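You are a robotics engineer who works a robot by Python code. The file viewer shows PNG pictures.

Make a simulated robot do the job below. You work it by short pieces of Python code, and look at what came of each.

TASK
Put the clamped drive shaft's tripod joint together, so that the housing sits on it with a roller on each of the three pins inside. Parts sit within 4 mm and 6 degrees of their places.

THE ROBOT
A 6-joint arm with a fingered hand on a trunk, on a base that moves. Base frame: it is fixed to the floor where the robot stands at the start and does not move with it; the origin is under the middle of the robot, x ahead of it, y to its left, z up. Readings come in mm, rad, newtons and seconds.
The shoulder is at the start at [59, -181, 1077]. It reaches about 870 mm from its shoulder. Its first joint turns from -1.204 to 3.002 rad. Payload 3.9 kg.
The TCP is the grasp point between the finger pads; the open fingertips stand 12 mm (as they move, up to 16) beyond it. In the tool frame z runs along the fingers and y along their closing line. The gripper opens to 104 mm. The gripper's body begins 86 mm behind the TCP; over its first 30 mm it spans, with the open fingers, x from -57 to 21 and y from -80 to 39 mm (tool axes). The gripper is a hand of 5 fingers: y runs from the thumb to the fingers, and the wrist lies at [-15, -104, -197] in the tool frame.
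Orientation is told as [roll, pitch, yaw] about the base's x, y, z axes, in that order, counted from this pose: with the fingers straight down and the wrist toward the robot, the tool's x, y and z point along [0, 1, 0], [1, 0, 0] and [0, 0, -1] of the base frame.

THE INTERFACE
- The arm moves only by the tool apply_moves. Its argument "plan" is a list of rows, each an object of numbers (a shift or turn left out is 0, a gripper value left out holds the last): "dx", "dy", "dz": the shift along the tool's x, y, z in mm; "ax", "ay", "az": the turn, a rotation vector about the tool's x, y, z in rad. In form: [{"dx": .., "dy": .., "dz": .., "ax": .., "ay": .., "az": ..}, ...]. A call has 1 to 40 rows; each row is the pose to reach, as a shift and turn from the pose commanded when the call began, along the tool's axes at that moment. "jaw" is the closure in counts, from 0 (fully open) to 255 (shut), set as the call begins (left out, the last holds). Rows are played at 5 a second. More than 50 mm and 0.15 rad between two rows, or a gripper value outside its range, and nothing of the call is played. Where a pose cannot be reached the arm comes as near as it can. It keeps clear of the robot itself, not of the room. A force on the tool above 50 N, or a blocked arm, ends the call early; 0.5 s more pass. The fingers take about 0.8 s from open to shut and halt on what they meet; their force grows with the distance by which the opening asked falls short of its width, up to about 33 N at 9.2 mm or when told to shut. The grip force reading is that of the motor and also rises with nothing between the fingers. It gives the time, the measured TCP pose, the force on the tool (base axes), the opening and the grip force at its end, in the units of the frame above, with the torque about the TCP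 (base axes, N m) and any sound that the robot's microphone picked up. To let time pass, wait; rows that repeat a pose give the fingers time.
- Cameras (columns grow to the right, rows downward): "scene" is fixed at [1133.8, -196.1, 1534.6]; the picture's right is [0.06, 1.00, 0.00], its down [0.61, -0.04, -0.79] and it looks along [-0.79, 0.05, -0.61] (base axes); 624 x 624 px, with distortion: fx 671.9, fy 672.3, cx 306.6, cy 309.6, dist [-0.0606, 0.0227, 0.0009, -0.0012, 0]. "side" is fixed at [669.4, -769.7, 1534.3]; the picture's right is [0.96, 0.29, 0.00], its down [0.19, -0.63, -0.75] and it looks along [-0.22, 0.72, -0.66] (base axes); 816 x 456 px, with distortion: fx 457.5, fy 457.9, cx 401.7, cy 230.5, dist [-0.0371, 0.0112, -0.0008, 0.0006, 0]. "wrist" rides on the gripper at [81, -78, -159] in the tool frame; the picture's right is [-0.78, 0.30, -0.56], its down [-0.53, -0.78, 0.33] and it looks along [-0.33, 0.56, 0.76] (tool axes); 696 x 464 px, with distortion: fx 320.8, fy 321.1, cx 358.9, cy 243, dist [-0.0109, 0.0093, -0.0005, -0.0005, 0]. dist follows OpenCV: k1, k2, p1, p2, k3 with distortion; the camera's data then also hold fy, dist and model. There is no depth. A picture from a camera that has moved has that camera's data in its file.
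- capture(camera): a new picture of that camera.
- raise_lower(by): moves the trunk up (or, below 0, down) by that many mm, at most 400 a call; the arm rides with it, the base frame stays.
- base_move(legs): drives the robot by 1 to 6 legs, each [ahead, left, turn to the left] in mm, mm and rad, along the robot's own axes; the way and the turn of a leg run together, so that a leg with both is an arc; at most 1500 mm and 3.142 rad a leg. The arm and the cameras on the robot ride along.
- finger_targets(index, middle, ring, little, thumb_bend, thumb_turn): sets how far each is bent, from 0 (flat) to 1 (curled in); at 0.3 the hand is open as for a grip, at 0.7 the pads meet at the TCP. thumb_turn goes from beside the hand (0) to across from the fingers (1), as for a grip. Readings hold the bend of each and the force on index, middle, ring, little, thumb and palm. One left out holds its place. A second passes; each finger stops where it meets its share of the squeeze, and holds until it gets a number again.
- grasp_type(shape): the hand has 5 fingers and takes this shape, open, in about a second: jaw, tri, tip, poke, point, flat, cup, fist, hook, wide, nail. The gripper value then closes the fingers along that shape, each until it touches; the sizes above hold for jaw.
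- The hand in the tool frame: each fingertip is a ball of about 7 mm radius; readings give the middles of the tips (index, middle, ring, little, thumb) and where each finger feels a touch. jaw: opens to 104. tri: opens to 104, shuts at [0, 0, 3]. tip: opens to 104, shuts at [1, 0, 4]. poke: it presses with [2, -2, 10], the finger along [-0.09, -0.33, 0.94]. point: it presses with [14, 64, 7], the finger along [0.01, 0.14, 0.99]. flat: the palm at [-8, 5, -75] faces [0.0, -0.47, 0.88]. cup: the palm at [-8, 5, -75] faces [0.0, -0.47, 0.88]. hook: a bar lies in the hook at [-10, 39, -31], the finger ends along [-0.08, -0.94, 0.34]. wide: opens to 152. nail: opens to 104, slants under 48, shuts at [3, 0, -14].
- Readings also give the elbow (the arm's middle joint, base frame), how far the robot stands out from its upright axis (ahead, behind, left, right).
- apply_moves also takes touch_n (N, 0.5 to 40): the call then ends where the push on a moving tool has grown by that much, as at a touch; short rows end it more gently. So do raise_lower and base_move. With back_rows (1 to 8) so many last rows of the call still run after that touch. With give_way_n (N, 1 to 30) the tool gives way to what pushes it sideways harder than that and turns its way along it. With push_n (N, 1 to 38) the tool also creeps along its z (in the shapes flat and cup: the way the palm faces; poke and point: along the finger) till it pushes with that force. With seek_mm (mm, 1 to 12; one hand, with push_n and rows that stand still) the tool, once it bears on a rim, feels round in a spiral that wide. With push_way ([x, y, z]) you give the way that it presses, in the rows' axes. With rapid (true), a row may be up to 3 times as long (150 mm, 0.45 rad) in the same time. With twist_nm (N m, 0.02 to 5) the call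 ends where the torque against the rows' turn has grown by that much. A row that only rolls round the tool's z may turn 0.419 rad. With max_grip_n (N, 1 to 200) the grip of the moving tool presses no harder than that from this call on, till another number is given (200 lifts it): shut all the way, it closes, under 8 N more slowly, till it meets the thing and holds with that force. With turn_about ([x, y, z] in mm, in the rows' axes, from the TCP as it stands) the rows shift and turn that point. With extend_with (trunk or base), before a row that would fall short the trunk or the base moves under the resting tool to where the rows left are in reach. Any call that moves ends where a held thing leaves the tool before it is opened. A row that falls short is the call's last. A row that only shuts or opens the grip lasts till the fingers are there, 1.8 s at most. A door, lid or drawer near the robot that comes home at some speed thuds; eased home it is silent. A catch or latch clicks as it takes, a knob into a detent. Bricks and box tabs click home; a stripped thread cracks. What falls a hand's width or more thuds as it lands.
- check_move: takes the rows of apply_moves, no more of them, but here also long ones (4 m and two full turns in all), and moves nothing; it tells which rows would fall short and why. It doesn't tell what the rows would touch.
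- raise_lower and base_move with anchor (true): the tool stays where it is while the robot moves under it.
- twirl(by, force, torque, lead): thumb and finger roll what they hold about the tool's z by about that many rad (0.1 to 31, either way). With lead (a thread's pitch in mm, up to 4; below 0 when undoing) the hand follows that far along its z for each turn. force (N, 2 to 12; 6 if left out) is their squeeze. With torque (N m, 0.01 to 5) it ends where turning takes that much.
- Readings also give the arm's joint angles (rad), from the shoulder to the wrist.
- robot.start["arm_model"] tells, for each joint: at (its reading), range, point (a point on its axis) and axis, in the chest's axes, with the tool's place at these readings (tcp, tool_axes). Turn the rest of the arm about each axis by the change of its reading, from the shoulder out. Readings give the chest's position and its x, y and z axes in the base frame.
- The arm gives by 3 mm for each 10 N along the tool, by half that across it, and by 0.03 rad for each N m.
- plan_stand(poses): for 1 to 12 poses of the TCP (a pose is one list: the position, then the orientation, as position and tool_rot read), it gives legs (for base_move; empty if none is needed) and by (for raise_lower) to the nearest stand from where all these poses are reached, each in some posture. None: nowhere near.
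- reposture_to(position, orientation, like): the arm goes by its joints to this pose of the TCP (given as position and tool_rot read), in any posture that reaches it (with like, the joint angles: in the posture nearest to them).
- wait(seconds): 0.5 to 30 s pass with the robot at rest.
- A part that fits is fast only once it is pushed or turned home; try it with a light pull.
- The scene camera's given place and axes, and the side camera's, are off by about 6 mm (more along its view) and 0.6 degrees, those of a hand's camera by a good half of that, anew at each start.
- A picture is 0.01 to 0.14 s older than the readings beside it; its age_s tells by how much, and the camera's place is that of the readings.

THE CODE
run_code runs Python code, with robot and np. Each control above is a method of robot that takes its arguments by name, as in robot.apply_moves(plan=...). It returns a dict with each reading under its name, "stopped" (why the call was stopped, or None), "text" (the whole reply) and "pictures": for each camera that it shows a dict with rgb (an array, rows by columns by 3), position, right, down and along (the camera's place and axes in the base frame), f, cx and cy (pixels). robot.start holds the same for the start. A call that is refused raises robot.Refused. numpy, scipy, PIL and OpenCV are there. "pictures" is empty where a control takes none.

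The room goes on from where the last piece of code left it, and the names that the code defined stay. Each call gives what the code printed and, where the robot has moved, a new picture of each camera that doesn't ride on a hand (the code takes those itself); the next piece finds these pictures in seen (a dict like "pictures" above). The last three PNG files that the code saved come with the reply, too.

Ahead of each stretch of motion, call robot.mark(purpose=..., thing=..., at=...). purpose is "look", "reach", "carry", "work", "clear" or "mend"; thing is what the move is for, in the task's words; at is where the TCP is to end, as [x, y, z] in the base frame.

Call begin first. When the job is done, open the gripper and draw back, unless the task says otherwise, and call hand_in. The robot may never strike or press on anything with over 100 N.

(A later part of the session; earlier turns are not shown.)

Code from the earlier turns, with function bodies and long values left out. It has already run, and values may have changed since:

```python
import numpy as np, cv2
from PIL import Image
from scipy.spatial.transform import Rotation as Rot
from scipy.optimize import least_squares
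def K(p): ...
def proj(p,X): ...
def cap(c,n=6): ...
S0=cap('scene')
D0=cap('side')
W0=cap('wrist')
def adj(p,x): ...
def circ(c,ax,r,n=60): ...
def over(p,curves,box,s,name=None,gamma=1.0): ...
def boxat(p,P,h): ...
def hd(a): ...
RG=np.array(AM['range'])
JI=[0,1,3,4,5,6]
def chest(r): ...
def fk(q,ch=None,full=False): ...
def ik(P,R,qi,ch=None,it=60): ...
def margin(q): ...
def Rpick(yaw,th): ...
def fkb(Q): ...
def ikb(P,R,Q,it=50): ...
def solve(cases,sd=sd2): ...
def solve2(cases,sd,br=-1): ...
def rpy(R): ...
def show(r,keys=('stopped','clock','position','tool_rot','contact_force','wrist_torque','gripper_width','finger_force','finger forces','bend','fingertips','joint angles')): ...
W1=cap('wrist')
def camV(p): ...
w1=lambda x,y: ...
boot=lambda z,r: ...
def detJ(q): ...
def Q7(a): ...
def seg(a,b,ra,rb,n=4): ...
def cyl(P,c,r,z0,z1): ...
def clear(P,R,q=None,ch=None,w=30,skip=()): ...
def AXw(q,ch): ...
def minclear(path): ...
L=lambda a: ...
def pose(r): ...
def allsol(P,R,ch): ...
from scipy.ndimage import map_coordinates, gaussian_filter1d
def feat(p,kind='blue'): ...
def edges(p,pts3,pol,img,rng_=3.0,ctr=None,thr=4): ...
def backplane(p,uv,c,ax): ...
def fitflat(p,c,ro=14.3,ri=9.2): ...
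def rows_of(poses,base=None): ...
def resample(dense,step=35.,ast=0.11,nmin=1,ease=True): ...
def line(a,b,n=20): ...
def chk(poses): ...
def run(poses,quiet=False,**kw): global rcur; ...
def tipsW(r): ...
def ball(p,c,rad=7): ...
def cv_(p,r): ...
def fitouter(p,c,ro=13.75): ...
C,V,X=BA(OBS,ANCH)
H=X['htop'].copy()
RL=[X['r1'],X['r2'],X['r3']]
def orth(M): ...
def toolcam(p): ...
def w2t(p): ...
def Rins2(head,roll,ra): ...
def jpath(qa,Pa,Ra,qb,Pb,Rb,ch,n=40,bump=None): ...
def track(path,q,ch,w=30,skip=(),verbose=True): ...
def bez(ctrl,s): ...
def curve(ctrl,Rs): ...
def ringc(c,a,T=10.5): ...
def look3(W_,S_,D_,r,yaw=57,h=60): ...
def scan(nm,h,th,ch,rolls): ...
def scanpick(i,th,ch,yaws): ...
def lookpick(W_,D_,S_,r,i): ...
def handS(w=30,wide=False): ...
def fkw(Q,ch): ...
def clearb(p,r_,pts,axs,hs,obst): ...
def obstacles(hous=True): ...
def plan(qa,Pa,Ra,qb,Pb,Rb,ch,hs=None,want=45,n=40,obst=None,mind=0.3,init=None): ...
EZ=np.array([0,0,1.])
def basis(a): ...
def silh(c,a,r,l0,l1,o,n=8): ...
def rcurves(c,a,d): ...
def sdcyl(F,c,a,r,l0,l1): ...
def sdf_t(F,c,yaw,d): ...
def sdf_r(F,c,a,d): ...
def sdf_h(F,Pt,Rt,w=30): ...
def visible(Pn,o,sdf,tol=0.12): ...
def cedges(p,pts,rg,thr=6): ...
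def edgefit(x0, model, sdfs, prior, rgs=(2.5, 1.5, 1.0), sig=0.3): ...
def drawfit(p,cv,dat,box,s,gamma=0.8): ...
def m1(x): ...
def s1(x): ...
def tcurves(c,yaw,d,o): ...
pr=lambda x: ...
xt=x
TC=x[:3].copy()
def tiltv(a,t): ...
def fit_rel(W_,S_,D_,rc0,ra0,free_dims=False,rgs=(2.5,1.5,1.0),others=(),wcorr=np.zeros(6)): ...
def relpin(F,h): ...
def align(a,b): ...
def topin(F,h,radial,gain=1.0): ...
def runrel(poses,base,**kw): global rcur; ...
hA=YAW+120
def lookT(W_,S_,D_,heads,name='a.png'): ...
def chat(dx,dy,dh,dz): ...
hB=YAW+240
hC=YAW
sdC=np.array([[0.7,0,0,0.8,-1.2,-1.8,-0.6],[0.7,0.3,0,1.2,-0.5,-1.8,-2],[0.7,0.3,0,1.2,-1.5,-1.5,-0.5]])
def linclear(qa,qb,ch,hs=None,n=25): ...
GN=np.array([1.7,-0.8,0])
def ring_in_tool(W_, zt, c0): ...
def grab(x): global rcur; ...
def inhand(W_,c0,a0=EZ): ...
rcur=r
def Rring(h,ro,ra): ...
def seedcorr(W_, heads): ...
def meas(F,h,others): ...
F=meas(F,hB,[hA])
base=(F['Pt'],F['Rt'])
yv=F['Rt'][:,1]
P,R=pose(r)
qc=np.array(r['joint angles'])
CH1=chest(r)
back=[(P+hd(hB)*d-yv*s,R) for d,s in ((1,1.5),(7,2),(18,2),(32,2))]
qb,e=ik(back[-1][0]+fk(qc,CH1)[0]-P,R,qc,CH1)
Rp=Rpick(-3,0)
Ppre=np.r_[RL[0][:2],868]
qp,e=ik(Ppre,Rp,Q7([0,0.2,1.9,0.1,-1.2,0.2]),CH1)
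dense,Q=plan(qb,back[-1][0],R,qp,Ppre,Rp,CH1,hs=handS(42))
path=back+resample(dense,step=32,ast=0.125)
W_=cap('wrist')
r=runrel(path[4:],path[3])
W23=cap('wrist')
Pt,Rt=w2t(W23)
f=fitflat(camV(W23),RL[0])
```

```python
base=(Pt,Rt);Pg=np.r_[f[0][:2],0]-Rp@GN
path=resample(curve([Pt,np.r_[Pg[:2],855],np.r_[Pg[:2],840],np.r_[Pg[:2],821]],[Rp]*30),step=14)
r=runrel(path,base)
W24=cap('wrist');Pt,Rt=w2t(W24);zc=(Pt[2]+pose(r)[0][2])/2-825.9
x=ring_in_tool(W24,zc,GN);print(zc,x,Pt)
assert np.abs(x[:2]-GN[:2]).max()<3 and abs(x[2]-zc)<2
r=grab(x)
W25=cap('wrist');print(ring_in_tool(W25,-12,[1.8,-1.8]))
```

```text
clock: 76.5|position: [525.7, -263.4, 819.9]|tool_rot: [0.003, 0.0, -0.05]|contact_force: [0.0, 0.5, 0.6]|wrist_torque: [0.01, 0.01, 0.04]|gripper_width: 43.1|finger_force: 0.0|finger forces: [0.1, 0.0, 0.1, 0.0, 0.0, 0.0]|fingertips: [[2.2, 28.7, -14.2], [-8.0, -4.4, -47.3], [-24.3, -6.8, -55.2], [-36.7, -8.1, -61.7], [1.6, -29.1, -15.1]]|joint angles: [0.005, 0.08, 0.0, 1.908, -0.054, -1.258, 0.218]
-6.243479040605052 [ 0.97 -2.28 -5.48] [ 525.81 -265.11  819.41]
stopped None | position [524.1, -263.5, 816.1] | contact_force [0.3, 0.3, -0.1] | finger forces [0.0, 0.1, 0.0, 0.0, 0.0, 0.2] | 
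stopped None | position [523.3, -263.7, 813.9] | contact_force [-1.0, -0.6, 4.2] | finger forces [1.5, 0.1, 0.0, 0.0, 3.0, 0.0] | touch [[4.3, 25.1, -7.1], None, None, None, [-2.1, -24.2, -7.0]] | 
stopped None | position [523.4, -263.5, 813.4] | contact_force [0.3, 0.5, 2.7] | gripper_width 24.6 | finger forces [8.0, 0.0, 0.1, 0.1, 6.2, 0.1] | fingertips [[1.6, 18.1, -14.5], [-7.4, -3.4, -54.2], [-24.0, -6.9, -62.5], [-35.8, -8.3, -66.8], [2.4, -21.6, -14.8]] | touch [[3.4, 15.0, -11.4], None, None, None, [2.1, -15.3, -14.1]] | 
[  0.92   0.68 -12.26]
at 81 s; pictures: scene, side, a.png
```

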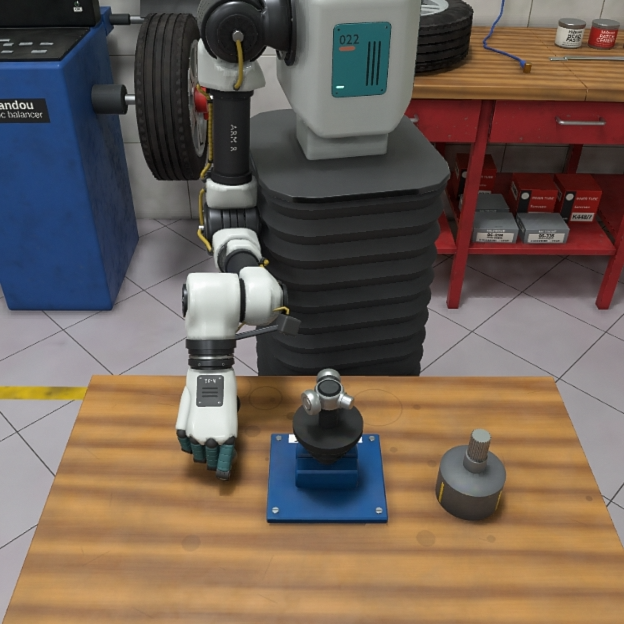

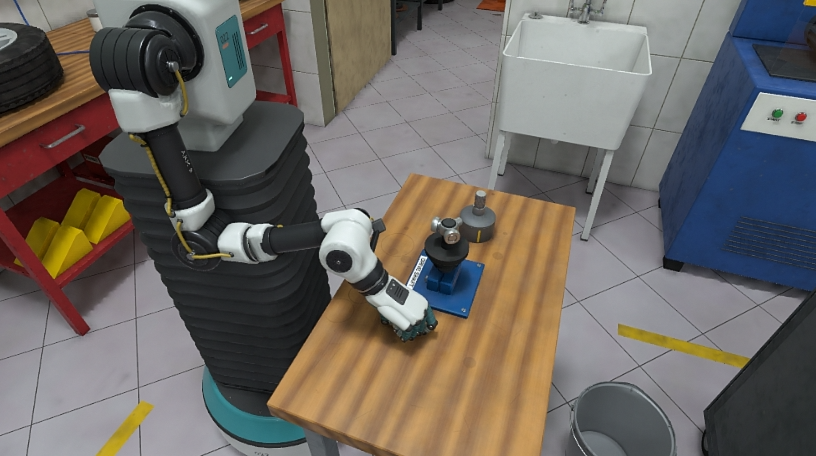

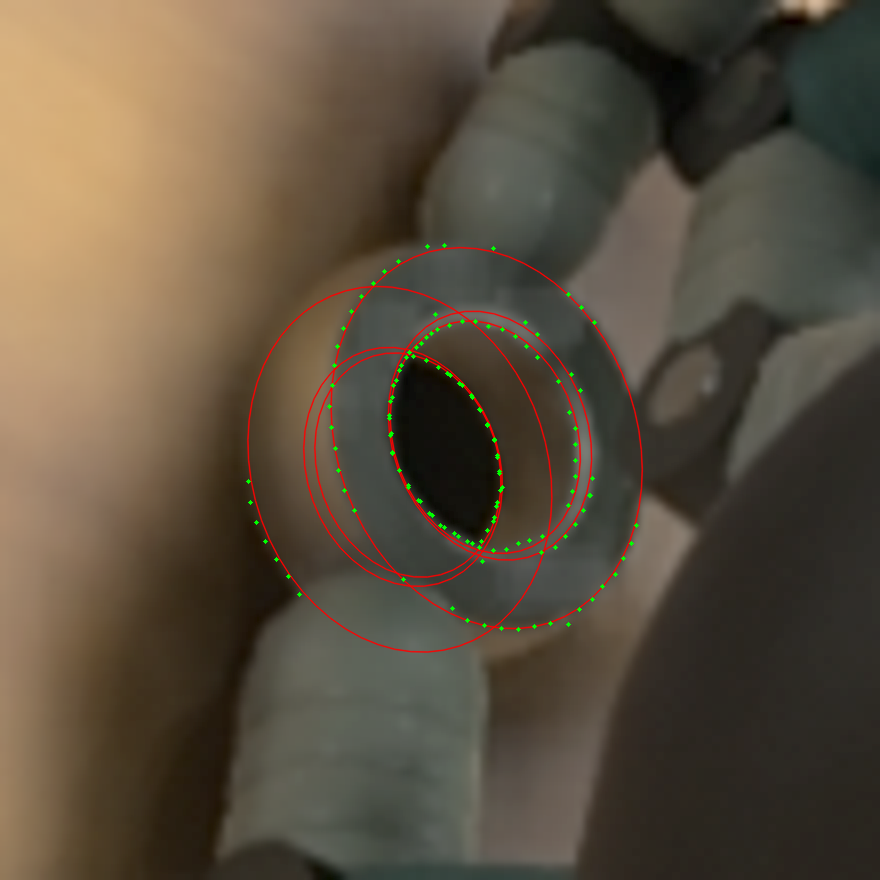

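```python
robot.mark(purpose='carry',thing='third roller onto its pin',at=L(TC+hd(hC)*13))
r=robot.apply_moves(plan=[{'dz':-z} for z in (3,8,16,24,32)]);rcur=r;show(r,('stopped','position','contact_force','gripper_width','finger forces','fingertips','touch'))
W26=cap('wrist');rc,ra=inhand(W26,[1.2,0,-11.8]);print(rc,ra)
qc=np.array(r['joint angles']);CH1=chest(r);P,R=pose(r)
# housing fit
HD=dict(R=40.,zb=820.3,z1=871.,rs=11.3,zt=933.3,rn=14.)
hk=['R','zb','z1','rs','zt']
def hcurves(c,a,d,o):
    cv={'bot':circ(c,a,d['R'],90),'rim':circ(c+a*(d['z1']-d['zb']),a,d['R'],90),'top':circ(c+a*(d['zt']-d['zb']),a,d['rs'],36)}
    cv['sa'],cv['sb']=silh(c,a,d['R'],4,d['z1']-d['zb']-4,o,14);return cv
def sdf_H(F_,c,a,d):
    h=d['z1']-d['zb'];return np.minimum.reduce([sdcyl(F_,c,a,d['R'],0,h),sdcyl(F_,c,a,14,0,h+30),sdcyl(F_,c,a,d['rs'],0,d['zt']-d['zb']),sdcyl(F_,c,a,25,0,h+5)])
cams=[adj(S0,C['scene']),adj(D0,C['side']),adj(camV(W1),xt[18:24])]
def mh(x):
    d=dict(HD,**dict(zip(hk,x[2:7])));return [(p,hcurves(np.r_[x[:2],d['zb']],EZ,d,p['position'])) for p in cams]
def sh(x):
    d=dict(HD,**dict(zip(hk,x[2:7])));return [lambda F_:sdf_H(F_,np.r_[x[:2],d['zb']],EZ,d)]*3
x0=np.r_[H[:2],[HD[k] for k in hk]]
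x,sd,data=edgefit(x0,mh,sh,lambda x:(x-x0)/2,(2.5,1.5,1));print(x,sd);HD.update(zip(hk,x[2:7]));H=np.r_[x[:2],HD['zt']]
Image.fromarray(np.hstack([drawfit(p,cv,dt,boxat(p,H-[0,0,60],55),6) for (p,cv),dt in zip(mh(x),data)])).save('b.png')
def marks(p,c,a,zs=(8,32)):
    a,u,v=(a,np.array([1.,0,0])-a*a[0],None);u/=np.linalg.norm(u);v=np.cross(a,u)
    ang=np.arange(0,360,0.25);dr_=np.cos(np.radians(ang))[:,None]*u+np.sin(np.radians(ang))[:,None]*v
    im=p['rgb'].astype(float);yl=np.minimum(im[...,0],im[...,1]*1.25)-im[...,2];pr=0
    for z in np.linspace(*zs,13):
        uv=proj(p,c+a*z+dr_*(HD['R']+0.1));pr=pr+map_coordinates(yl,[uv[:,1],uv[:,0]],order=1)/13
    vw=p['position']-c;vw-=a*(vw@a);vw/=np.linalg.norm(vw);face=dr_@vw;pr[face<0.3]=0
    out=[]
    for k in range(2):
        j=pr.argmax()
        if pr[j]<35: break
        idx=(j+np.arange(-32,33))%len(ang);w_=np.clip(pr[idx]-0.5*pr[j],0,None);out.append((round(float(ang[j]+0.25*(w_@np.arange(-32,33))/w_.sum()),1),round(float(pr[j])),round(float(face[j]),2)));pr[(j+np.arange(-120,121))%len(ang)]=0
    return out
for p in cams+[adj(camV(W0),xt[12:18])]: print(marks(p,np.r_[H[:2],HD['zb']],EZ))
```

```text
stopped None | position [522.7, -264.7, 841.9] | contact_force [0.5, -0.5, -0.6] | gripper_width 23.5 | finger forces [5.3, 0.0, 0.0, 0.0, 5.0, 0.1] | fingertips [[2.4, 19.4, -13.5], [-8.2, -3.4, -56.9], [-25.8, -5.6, -64.2], [-36.3, -6.7, -69.5], [2.4, -21.6, -14.8]] | touch [[2.2, 13.1, -13.0], None, None, None, [3.6, -15.2, -12.9]] | 
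[  1.94   0.06 -12.48] [ 0.01 -0.02  1.  ]
[601.87  49.    40.83 822.92 870.51  10.69 933.17] [0.07 0.07 0.06 0.23 0.13 0.1  0.17]
[(286.3, 89, 0.66), (44.4, 59, 0.3)]
[(285.8, 85, 0.98)]
[(166.3, 71, 0.82), (270.1, 45, 0.3)]
[(288.0, 85, 0.44), (165.4, 68, 0.54)]
at 82 s; pictures: scene, side, a.png, b.png
```

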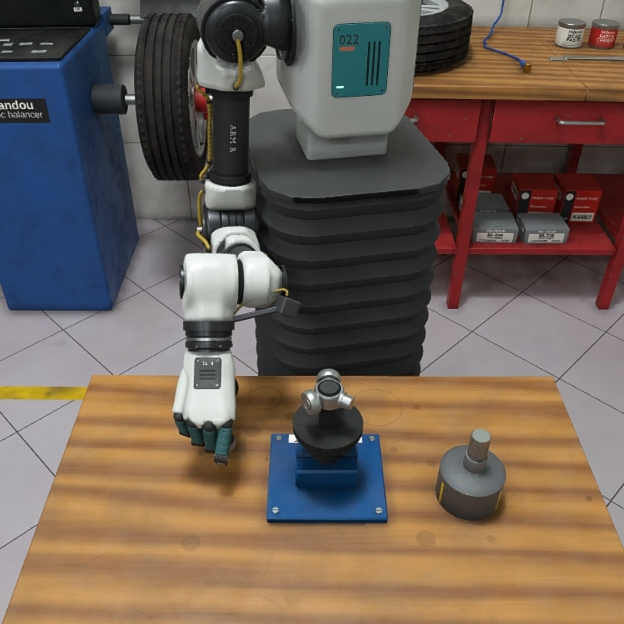

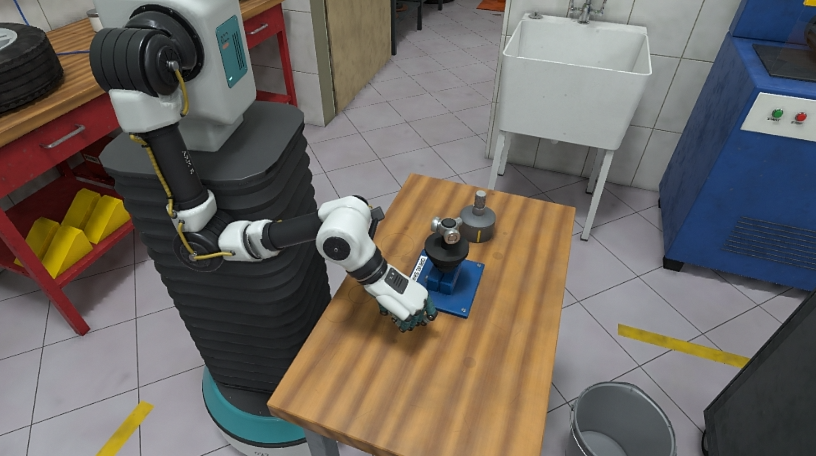

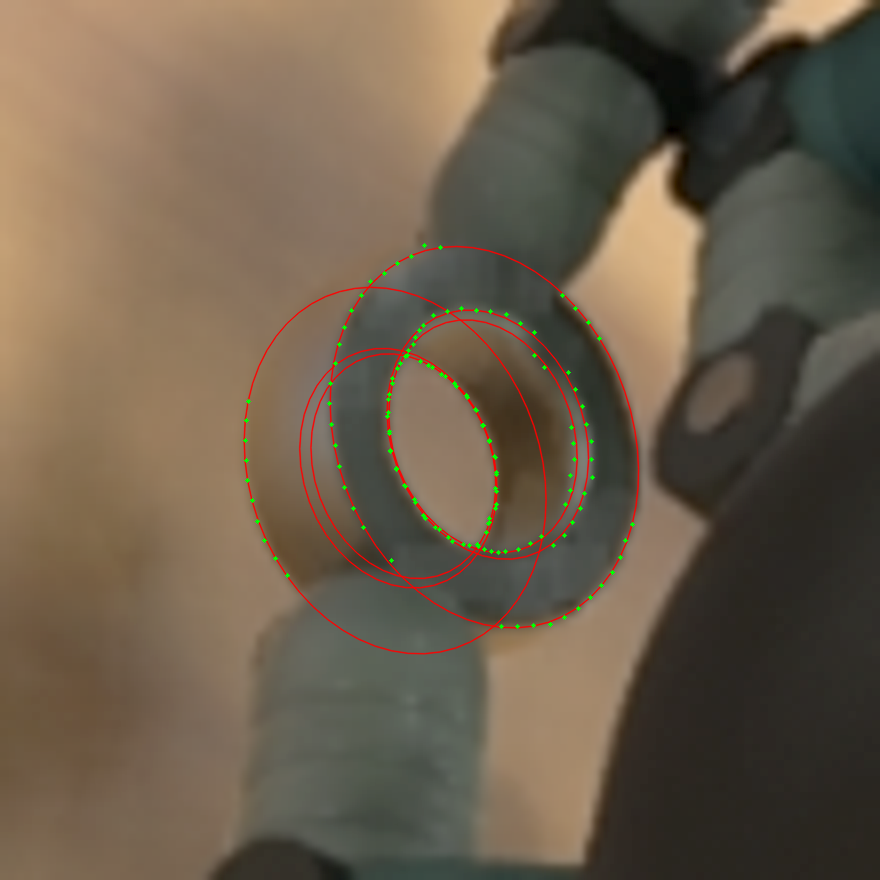

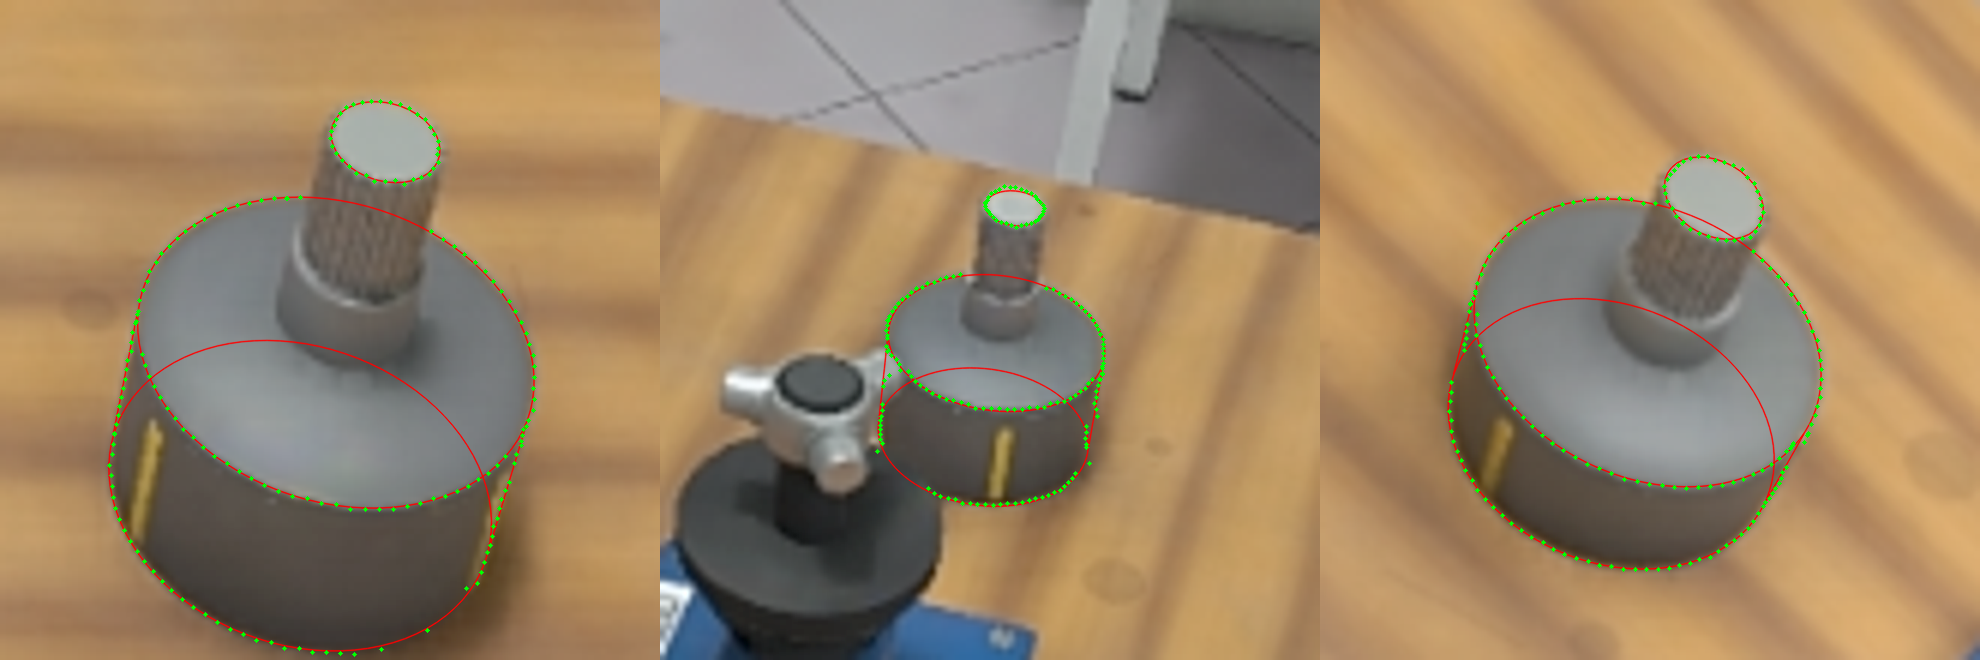

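```python
RC=Rring(hC,140,ra)
sdH=np.array([[0.4,0.3,0,1.6,0.2,-1.6,0.1],[0.6,0.8,0,1.6,0.9,-1.7,-0.3],[0.5,0.0,0,1.6,-0.4,-1.6,0.3]])
yws=[-40,-25,-10,5,20,35,50]
for dx,dy,dh in ((55,220,8),(60,260,8),(65,300,8),(65,340,8),(60,260,16),(65,300,16),(65,300,0)):
  for dz in (187,250):
    ch=chat(dx,dy,dh,dz)
    Q,mg=solve2([(TC+hd(hC)*rad-RC@rc,RC,ch) for rad in (25,62)],sdC)
    o=[]
    for Pq,dyaw in ((np.r_[H[:2],910],0),(np.r_[H[:2],1010],3),(np.r_[TC[:2],1100],10.4),(np.r_[TC[:2],1030],10.4)):
        Qh,m=solve2([(Pq,Rpick(y+dyaw,0),ch) for y in yws],sdH);o.append(m)
    print(dx,dy,dh,dz,'C',mg,Q[1][JI],'H',np.min(o,0))
```

```text
55 220 8 187 C [0.28 0.28] [ 0.76 -0.04  0.76 -1.18 -1.73 -0.45] H [0.   0.21 0.24 0.22 0.22 0.22 0.19]
55 220 8 250 C [ 0.27 -0.06] [ 0.87 -0.04  0.24 -1.14 -1.58 -0.11] H [0.18 0.29 0.36 0.43 0.42 0.39 0.34]
60 260 8 187 C [0.31 0.31] [ 0.72  0.03  0.83 -1.13 -1.7  -0.5 ] H [ 0.17  0.21 -1.   -1.   -1.    0.29  0.26]
60 260 8 250 C [0.34 0.1 ] [ 0.78  0.03  0.4  -1.12 -1.56 -0.21] H [0.29 0.4  0.43 0.44 0.45 0.43 0.38]
65 300 8 187 C [0.35 0.35] [ 0.69  0.1   0.88 -1.08 -1.66 -0.53] H [-1.   -1.   -1.   -1.   -1.    0.39  0.32]
65 300 8 250 C [0.38 0.18] [ 0.73  0.09  0.48 -1.09 -1.53 -0.26] H [ 0.37  0.41 -1.   -1.    0.51  0.5   0.38]
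65 340 8 187 C [0.39 0.39] [ 0.68  0.18  0.87 -1.03 -1.62 -0.54] H [-1.   -1.   -1.   -1.   -1.    0.49  0.23]
65 340 8 250 C [0.34 0.16] [ 0.74  0.15  0.46 -1.06 -1.47 -0.28] H [ 0.37 -1.   -1.   -1.    0.59  0.57  0.3 ]
60 260 16 187 C [0.21 0.22] [ 0.6   0.18  1.01 -1.01 -1.78 -0.53] H [-1. -1. -1. -1. -1. -1. -1.]
60 260 16 250 C [0.34 0.36] [ 0.62  0.15  0.68 -1.01 -1.65 -0.3 ] H [-1. -1. -1. -1. -1. -1. -1.]
65 300 16 187 C [0.24 0.25] [ 0.56  0.26  1.05 -0.94 -1.76 -0.55] H [-1. -1. -1. -1. -1. -1. -1.]
65 300 16 250 C [0.38 0.39] [ 0.57  0.22  0.73 -0.96 -1.62 -0.34] H [-1. -1. -1. -1. -1. -1. -1.]
65 300 0 187 C [0.42 0.37] [ 0.8  -0.04  0.68 -1.19 -1.58 -0.47] H [0.12 0.24 0.26 0.25 0.25 0.22 0.06]
65 300 0 250 C [ 0.09 -1.  ] [ 1.05 -0.03  0.03 -1.22 -1.39  0.01] H [0.29 0.34 0.41 0.46 0.43 0.32 0.16]
at 82 s; pictures: none, as the robot has not moved
```

```python
dB=np.array([13.,305,0]);ch2=(CH1[0]+dB,CH1[1])
PC=TC+hd(hC)*56-RC@rc;qC,e=ik(PC,RC,Q7([0.74,0,0.8,-1.15,-1.72,-0.48]),ch2);print(qC,e)
hs=handS();ob=obstacles()
def segq(a,c,b,n=16):
    s=np.linspace(0,1,n)[:,None];return a*(1-s)**2+2*c*s*(1-s)+b*s**2
def full(x):
    qm=Q7(x[:6]);Q1=segq(qc,(qc+qm)/2+Q7(x[6:12]),qm);Q2=segq(qm,(qC+qm)/2+Q7(x[12:]),qC)
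    A=fkw(Q1,CH1);Bm=fkw(np.tile(qm,(16,1)),CH1);sft=np.linspace(0,1,16)[:,None]*dB
    Bm=(Bm[0]+sft,Bm[1],Bm[2]+sft[:,None],Bm[3]);Cc=fkw(Q2,ch2)
    return qm,np.vstack([Q1,np.tile(qm,(16,1)),Q2]),[np.concatenate([A[i],Bm[i],Cc[i]]) for i in range(4)]
s_=np.linspace(0,1,48);want=np.minimum(55,np.minimum(25+s_*500,15+(1-s_)*500))
def res(x):
    qm,Q,(p,r_,pts,axs)=full(x);cl=clearb(p,r_,pts,axs,hs,ob);det=-np.linalg.det(np.concatenate([np.cross(axs,p[:,None]-pts)/300,axs],2))
    mg=np.minimum(Q-RG[:,0],RG[:,1]-Q)[:,JI].min(1);rv=Rot.from_matrix(r_[:-1].transpose(0,2,1)@r_[1:]).as_rotvec()
    return np.r_[np.diff(p,axis=0).ravel()/25,rv.ravel()/0.12,np.diff(Q,axis=0).ravel()/0.2,np.maximum(0,want-cl)/2,np.maximum(0,0.4-det)/0.02,np.maximum(0,0.25-mg)/0.015]
so=least_squares(res,np.r_[0.7,0.1,1.7,-0.6,-1.6,-0.1,np.zeros(12)],max_nfev=80)
qm,Q,(p,r_,pts,axs)=full(so.x);print(so.cost,qm);print(p[::4].round());print(clearb(p,r_,pts,axs,hs,ob).round());print(r_[16])
Pm,Rm=fk(qm,CH1)
dense,_=plan(qc,P,R,qm,Pm,Rm,CH1,want=50);path=resample(dense,step=30,ast=0.125)
print(len(path),[tuple(p.round().astype(int).tolist()) for p,_ in path[::2]]);print(chk(path)[:250])
# the last stretch, tried from here by shifting it back by the drive
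dense2,_=plan(qm,Pm+dB,Rm,qC,PC,RC,ch2,want=45);path2=resample(dense2,step=28,ast=0.125)
tst=path[::1]+[(p_-dB,r__) for p_,r__ in path2]+[(TC+hd(hC)*24-RC@rc-dB,RC)]
print(len(tst),chk(tst)[:300])
```

```text
[ 0.69  0.02  0.    0.88 -1.14 -1.71 -0.51] 2.1264963642066342e-05
13.385210724044473 [ 0.65 -0.05  0.    1.61 -0.71 -1.76 -0.37]
[[ 522. -262.  844.]
 [ 543. -279.  898.]
 [ 562. -297.  948.]
 [ 582. -313.  999.]
 [ 600. -324. 1041.]
 [ 604. -242. 1041.]
 [ 607. -161. 1041.]
 [ 610.  -80. 1041.]
 [ 613.  -19. 1041.]
 [ 611.  -26. 1027.]
 [ 607.  -42. 1012.]
 [ 600.  -68.  993.]]
[ 30.  43.  56.  56.  55.  56.  57.  60.  63.  67.  72.  78.  84.  91.  98.  97.  97.  93.  92.  93.  83.  71.  61.  56.  55.  55.  55.  57.  64.
  76.  90. 106. 106. 103. 100.  97.  94.  90.  86.  81.  75.  69.  62.  55.  47.  38.  28.  18.]
[[-0.06  0.98 -0.21]
 [ 0.78 -0.09 -0.63]
 [-0.63 -0.2  -0.75]]
cost 2.0 len 221.0 clear [30. 49. 50. 51. 54. 59. 65. 73. 82. 94.] 97.0 det 0.83
9 [(531, -270, 856), (550, -286, 905), (570, -301, 955), (590, -315, 1005), (600, -324, 1041)]
every row is in reach
fingertips at the last pose, as now bent (base frame): [[623.0, -314.0, 1047.0], [612.0, -293.0, 1091.0], [612.0, -301.0, 1107.0], [613.0, -307.0, 1119.0], [584.0, -310.0, 1057.0]]
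cost 1.3 len 104.0 clear [106.  99.  91.  83.  76.  70.  64.  58.  48.  33.] 18.0 det 1.31
19 every row is in reach
fingertips at the last pose, as now bent (base frame): [[579.0, -422.0, 965.0], [594.0, -380.0, 987.0], [606.0, -379.0, 1002.0], [614.0, -378.0, 1012.0], [555.0, -404.0, 991.0]]
at 82 s; pictures: scene, side
```

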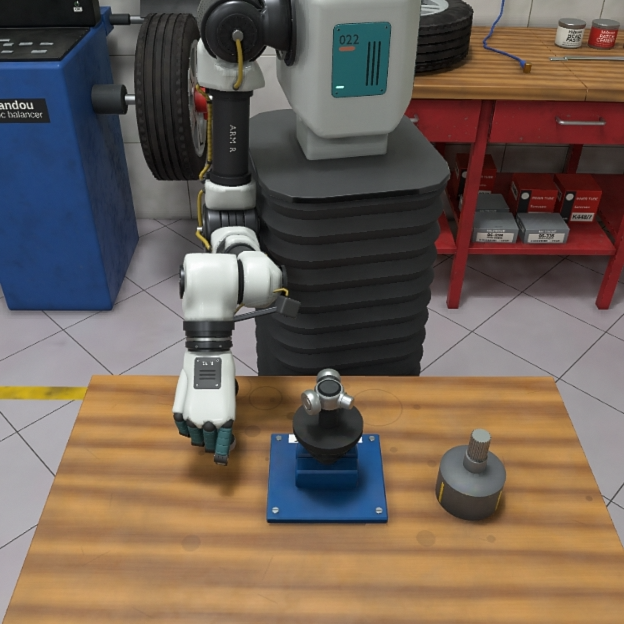

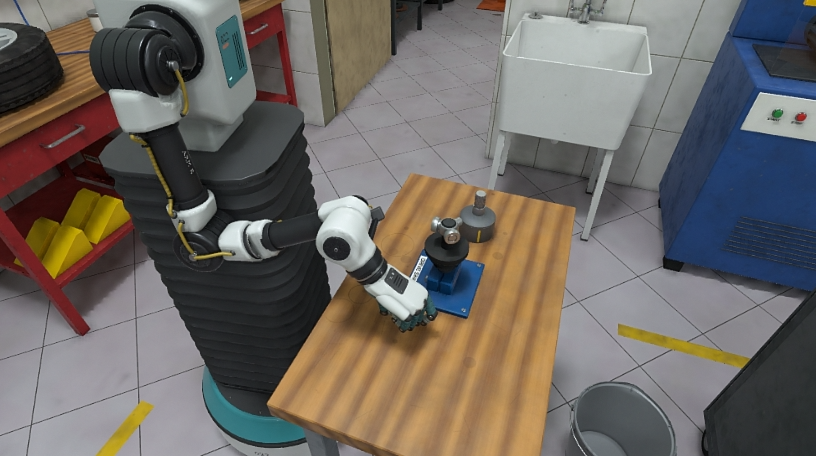

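```python
Sx=adj(cap('scene',3),C['scene']);Dx=adj(cap('side',3),C['side'])
hs=handS();Sw=P+hs[:,:3]@R.T
ims=[]
for p in (Sx,Dx):
    cv=[(ball(p,c,rr),0) for c,rr in zip(Sw[-2:],hs[-2:,3])]+[(np.array([Sw[-2]]),1)]
    ims.append(over(p,cv,boxat(p,Sw[-2],50),8,gamma=0.6))
Image.fromarray(np.hstack(ims)).save('a.png')
for rad in (56,40,24.5):
    Pq=TC+hd(hC)*rad-RC@rc;print(rad,Pq+RC@[81,-78,-159],clear(Pq,RC,w=42))
print(RC.T@(H-(TC+hd(hC)*24.5-RC@rc)))
```

```text
56 [580.01  98.64 966.02] {'table': 105.0, 'hub': 36.0, 'pins': 21.8, 'boot': 23.8, 'plate': 91.0, 'hous': 23.9}
40 [571.18  85.3  966.02] {'table': 105.0, 'hub': 21.4, 'pins': 7.1, 'boot': 12.8, 'plate': 91.0, 'hous': 18.9}
24.5 [562.62  72.38 966.02] {'table': 105.0, 'hub': 8.4, 'pins': -5.6, 'boot': 6.3, 'plate': 91.0, 'hous': 17.6}
[  76.8   -21.89 -159.78]
at 82 s; pictures: a.png
```

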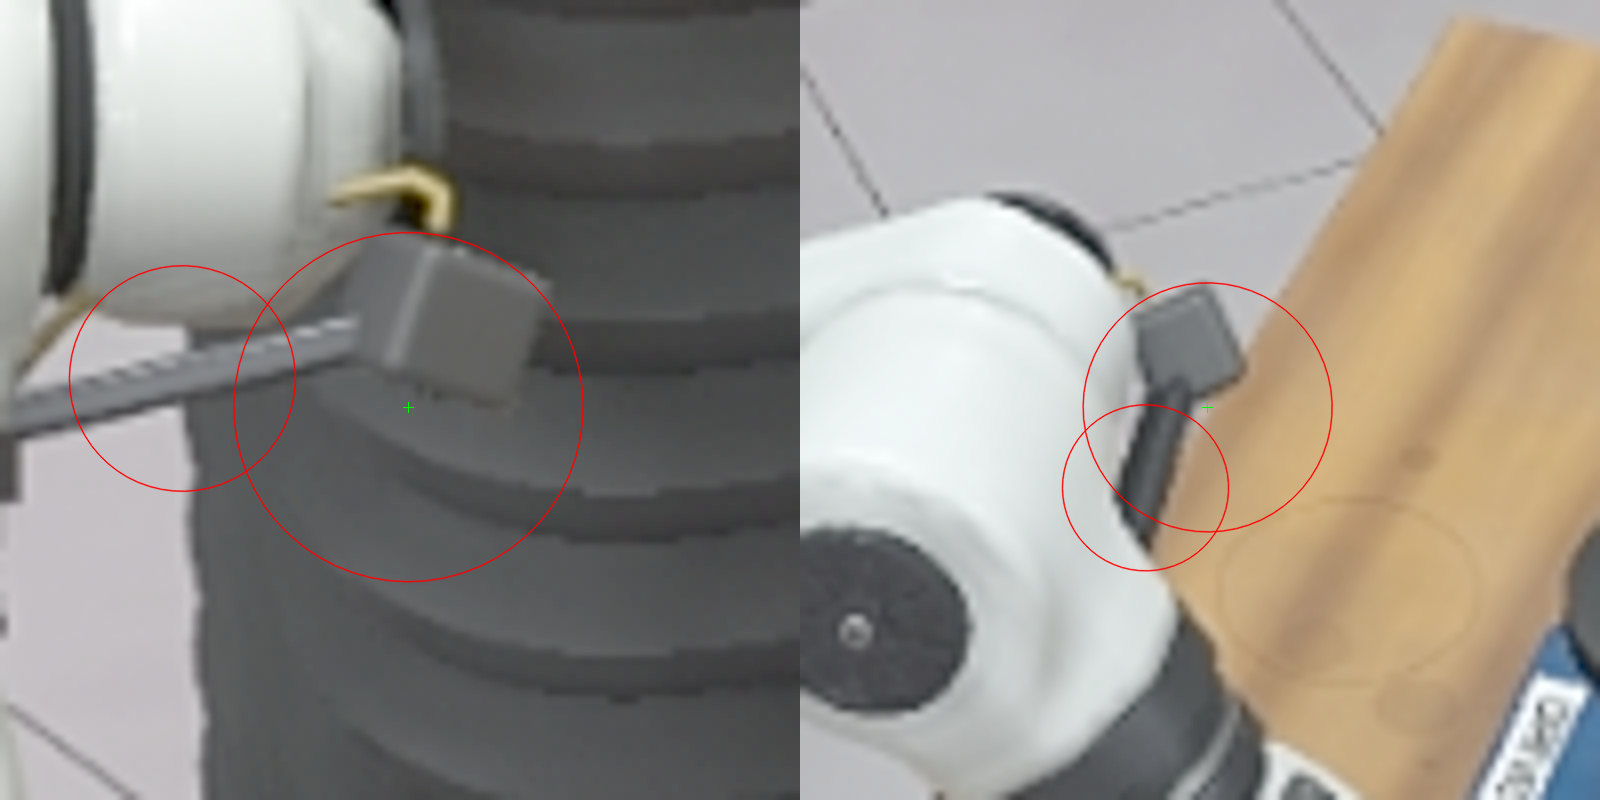

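```python
r=runrel(path,(P,R))
assert not r['stopped']
r=robot.base_move(legs=[[56,300,0]]);rcur=r;show(r,('stopped','position','joint angles','robot x, y, heading','contact_force','gripper_width','finger forces'))
assert not r['stopped']
W27=cap('wrist');rc,ra=inhand(W27,rc,ra);print(rc,ra)
qc=np.array(r['joint angles']);CH1=chest(r);P,R=pose(r)
RC=Rring(hC,144,ra);PC=TC+hd(hC)*55-RC@rc;qC,e=ik(PC,RC,qC,CH1);print(qC,e,margin(qC),clear(TC+hd(hC)*24.5-RC@rc,RC,w=42))
dense2,_=plan(qc,P,R,qC,PC,RC,CH1,want=45);path2=resample(dense2,step=22,ast=0.11)
print(len(path2),[tuple(p.round().astype(int).tolist()) for p,_ in path2]);print(chk(path2+[(TC+hd(hC)*24-RC@rc,RC)])[:200])
```

```text
clock: 84.1|position: [602.1, -323.5, 1041.2]|tool_rot: [-0.701, 0.206, -0.098]|contact_force: [-0.4, 0.9, -0.2]|wrist_torque: [0.0, 0.01, 0.03]|gripper_width: 23.4|finger_force: 5.5|finger forces: [5.1, 0.0, 0.0, 0.1, 4.9, 0.1]|fingertips: [[2.4, 19.4, -13.5], [-8.2, -3.4, -56.9], [-25.8, -5.6, -64.2], [-36.3, -6.7, -69.5], [2.4, -21.6, -14.8]]|touch: [[2.0, 14.3, -11.8], -, -, -, [2.3, -15.4, -12.9]]|joint angles: [0.66, -0.061, 0.0, 1.606, -0.737, -1.761, -0.372]
stopped None | position [613.5, -15.8, 1041.2] | joint angles [0.656, -0.063, 0.0, 1.607, -0.737, -1.759, -0.37] | robot x, y, heading [60.1, 251.0, 0.144] | contact_force [0.8, -0.5, -0.4] | gripper_width 23.8 | finger forces [5.3, 0.1, 0.1, 0.0, 5.1, 0.1] | 
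[  2.48  -0.76 -12.46] [0.02 0.04 1.  ]
[ 0.72  0.03  0.    0.79 -1.21 -1.72 -0.41] 5.1839028325440466e-05 0.28639656321226514 {'table': 102.7, 'hub': 8.4, 'pins': -5.5, 'boot': 8.2, 'plate': 92.6, 'hous': 0.8}
cost 1.4 len 110.0 clear [111. 103.  95.  86.  78.  71.  63.  55.  45.  31.] 11.0 det 1.32
10 [(613, -20, 1037), (612, -28, 1029), (611, -35, 1022), (610, -42, 1015), (609, -49, 1008), (607, -56, 1001), (605, -64, 994), (600, -75, 987), (594, -89, 980), (590, -96, 978)]
every row is in reach
fingertips at the last pose, as now bent (base frame): [[590.0, -119.0, 965.0], [607.0, -77.0, 984.0], [618.0, -76.0, 998.0], [626.0, -75.0, 1009.0], [565.0, -100.0, 988.0]]
at 87 s; pictures: scene, side, a.png
```

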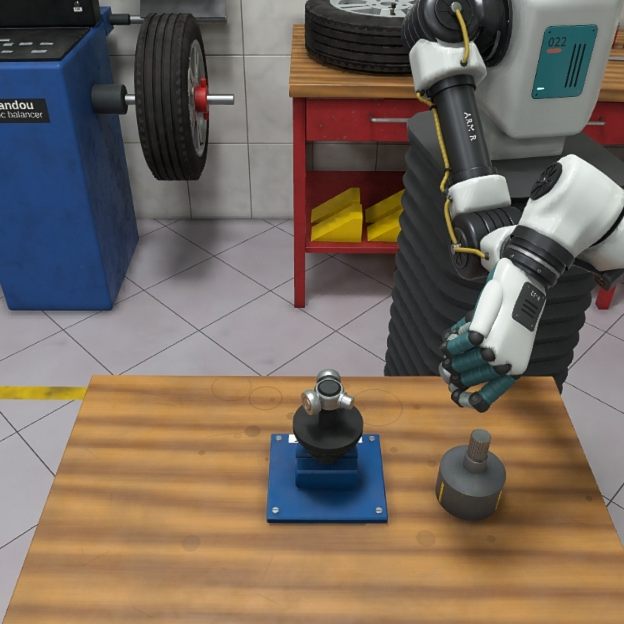

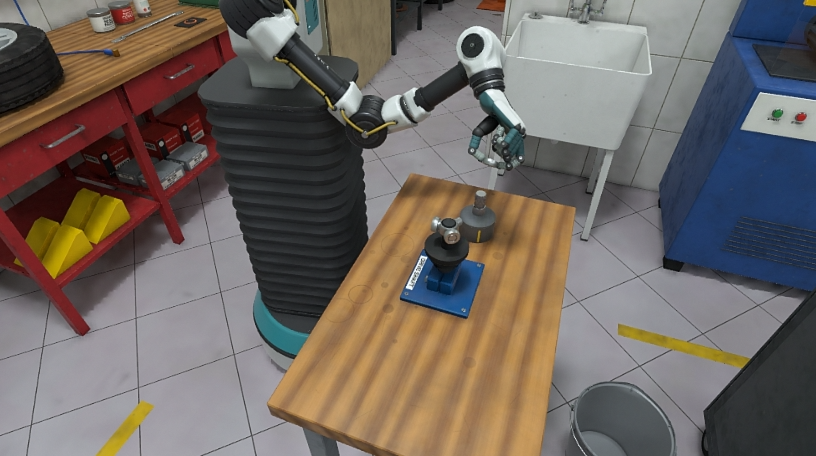

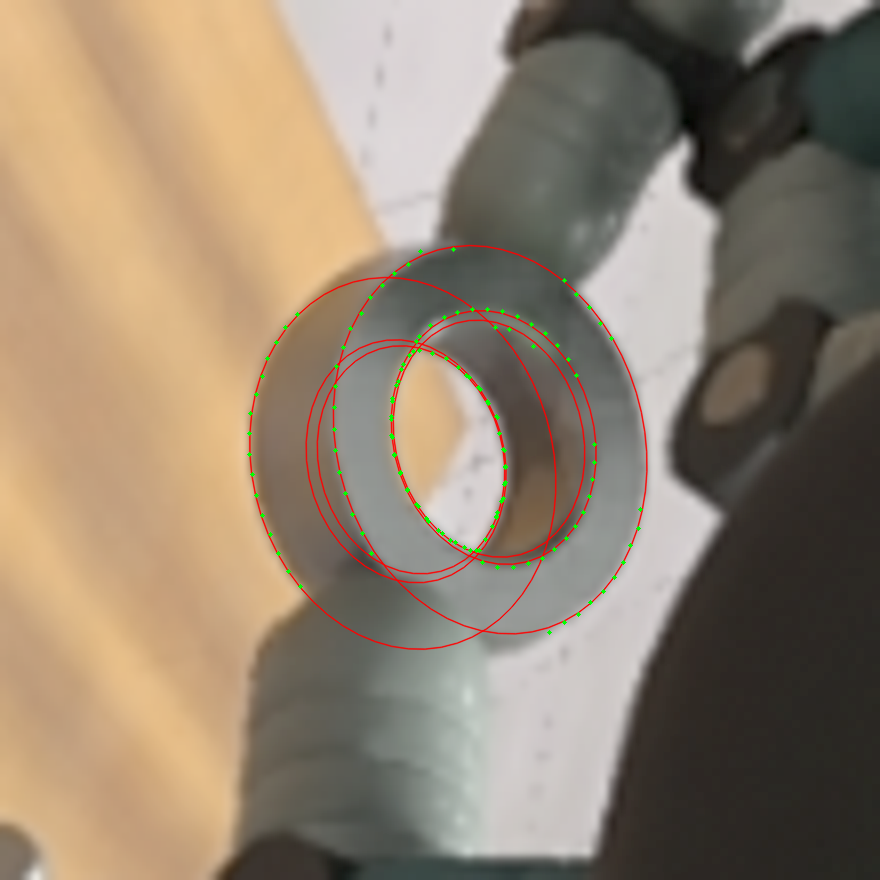

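```python
_handS=handS
def handS(w=30,wide=False):
    s=_handS(w)[:-2];return np.vstack([s,seg((15,-68,-155),(70,-82,-166),7,7,5),[[85.5,-86,-170,21],[81,-78,-159,12]]])
for ro in (136,140,144):
    R_=Rring(hC,ro,ra);print(ro,[clear(TC+hd(hC)*rad-R_@rc,R_,w=42,skip=('table','plate','pins')) for rad in (55,24.5)])
RC=Rring(hC,140,ra);PC=TC+hd(hC)*55-RC@rc;qC,e=ik(PC,RC,qC,CH1);assert e<1e-3;print(qC,margin(qC))
dense2,_=plan(qc,P,R,qC,PC,RC,CH1,want=45);path2=resample(dense2,step=22,ast=0.11)
r=runrel(path2,(P,R))
W28=cap('wrist');S28=cap('scene');D28=cap('side')
rc,ra=inhand(W28,rc,ra);print(rc,ra)
F=fit_rel(W28,S28,D28,rc,ra,others=[hA,hB],wcorr=seedcorr(W28,[hA,hB]),rgs=(2,1.5,1,1));relpin(F,hC);print(F['Pt'],pose(r)[0])
Image.fromarray(W28['rgb']).resize((1044,696),Image.LANCZOS).save('b.png')
```

```text
136 [{'hub': 33.8, 'boot': 18.9, 'hous': 37.3}, {'hub': 6.9, 'boot': 1.9, 'hous': 28.6}]
140 [{'hub': 34.2, 'boot': 21.0, 'hous': 32.1}, {'hub': 7.7, 'boot': 5.0, 'hous': 22.7}]
144 [{'hub': 34.6, 'boot': 23.3, 'hous': 27.3}, {'hub': 8.4, 'boot': 8.2, 'hous': 16.8}]
[ 0.74  0.03  0.    0.78 -1.17 -1.74 -0.47] 0.27072281480681903
cost 1.4 len 111.0 clear [111. 103.  95.  88.  81.  75.  69.  60.  48.  32.] 16.0 det 1.32
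clock: 89.4|position: [587.9, -96.5, 978.9]|tool_rot: [-1.637, 0.695, -0.647]|contact_force: [-1.0, 0.4, -0.1]|wrist_torque: [0.01, -0.02, 0.01]|gripper_width: 24.2|finger_force: 5.0|finger forces: [5.6, 0.0, 0.1, 0.0, 5.4, 0.0]|fingertips: [[2.6, 18.2, -14.0], [-8.2, -3.4, -56.9], [-25.8, -5.6, -64.2], [-36.3, -6.7, -69.5], [2.1, -21.1, -15.3]]|touch: [[0.8, 13.6, -11.9], -, -, -, [2.3, -15.5, -13.4]]|joint angles: [0.726, 0.024, 0.0, 0.799, -1.185, -1.749, -0.478]
[  2.27  -0.23 -12.61] [0.03 0.01 1.  ]
seed (np.float64(3.3478223035976638), np.float64(-3.0), np.float64(-3.0))
cam [1.79 1.6  0.63] [ 0.1  -0.11  0.  ] ring in tool [  1.88   0.12 -11.95] [0.26 0.26 0.46] [0.02 0.02 1.  ] [0.35 0.37] dims [10.9  13.68  8.95  8.38] n [191, 77, 137]
radial 52.97  side 0.24  up 2.79 | tilt side -1.1 up -1.3 deg
[588.6  -97.05 980.63] [587.9 -96.5 978.9]
at 89 s; pictures: scene, side, a.png, b.png
```

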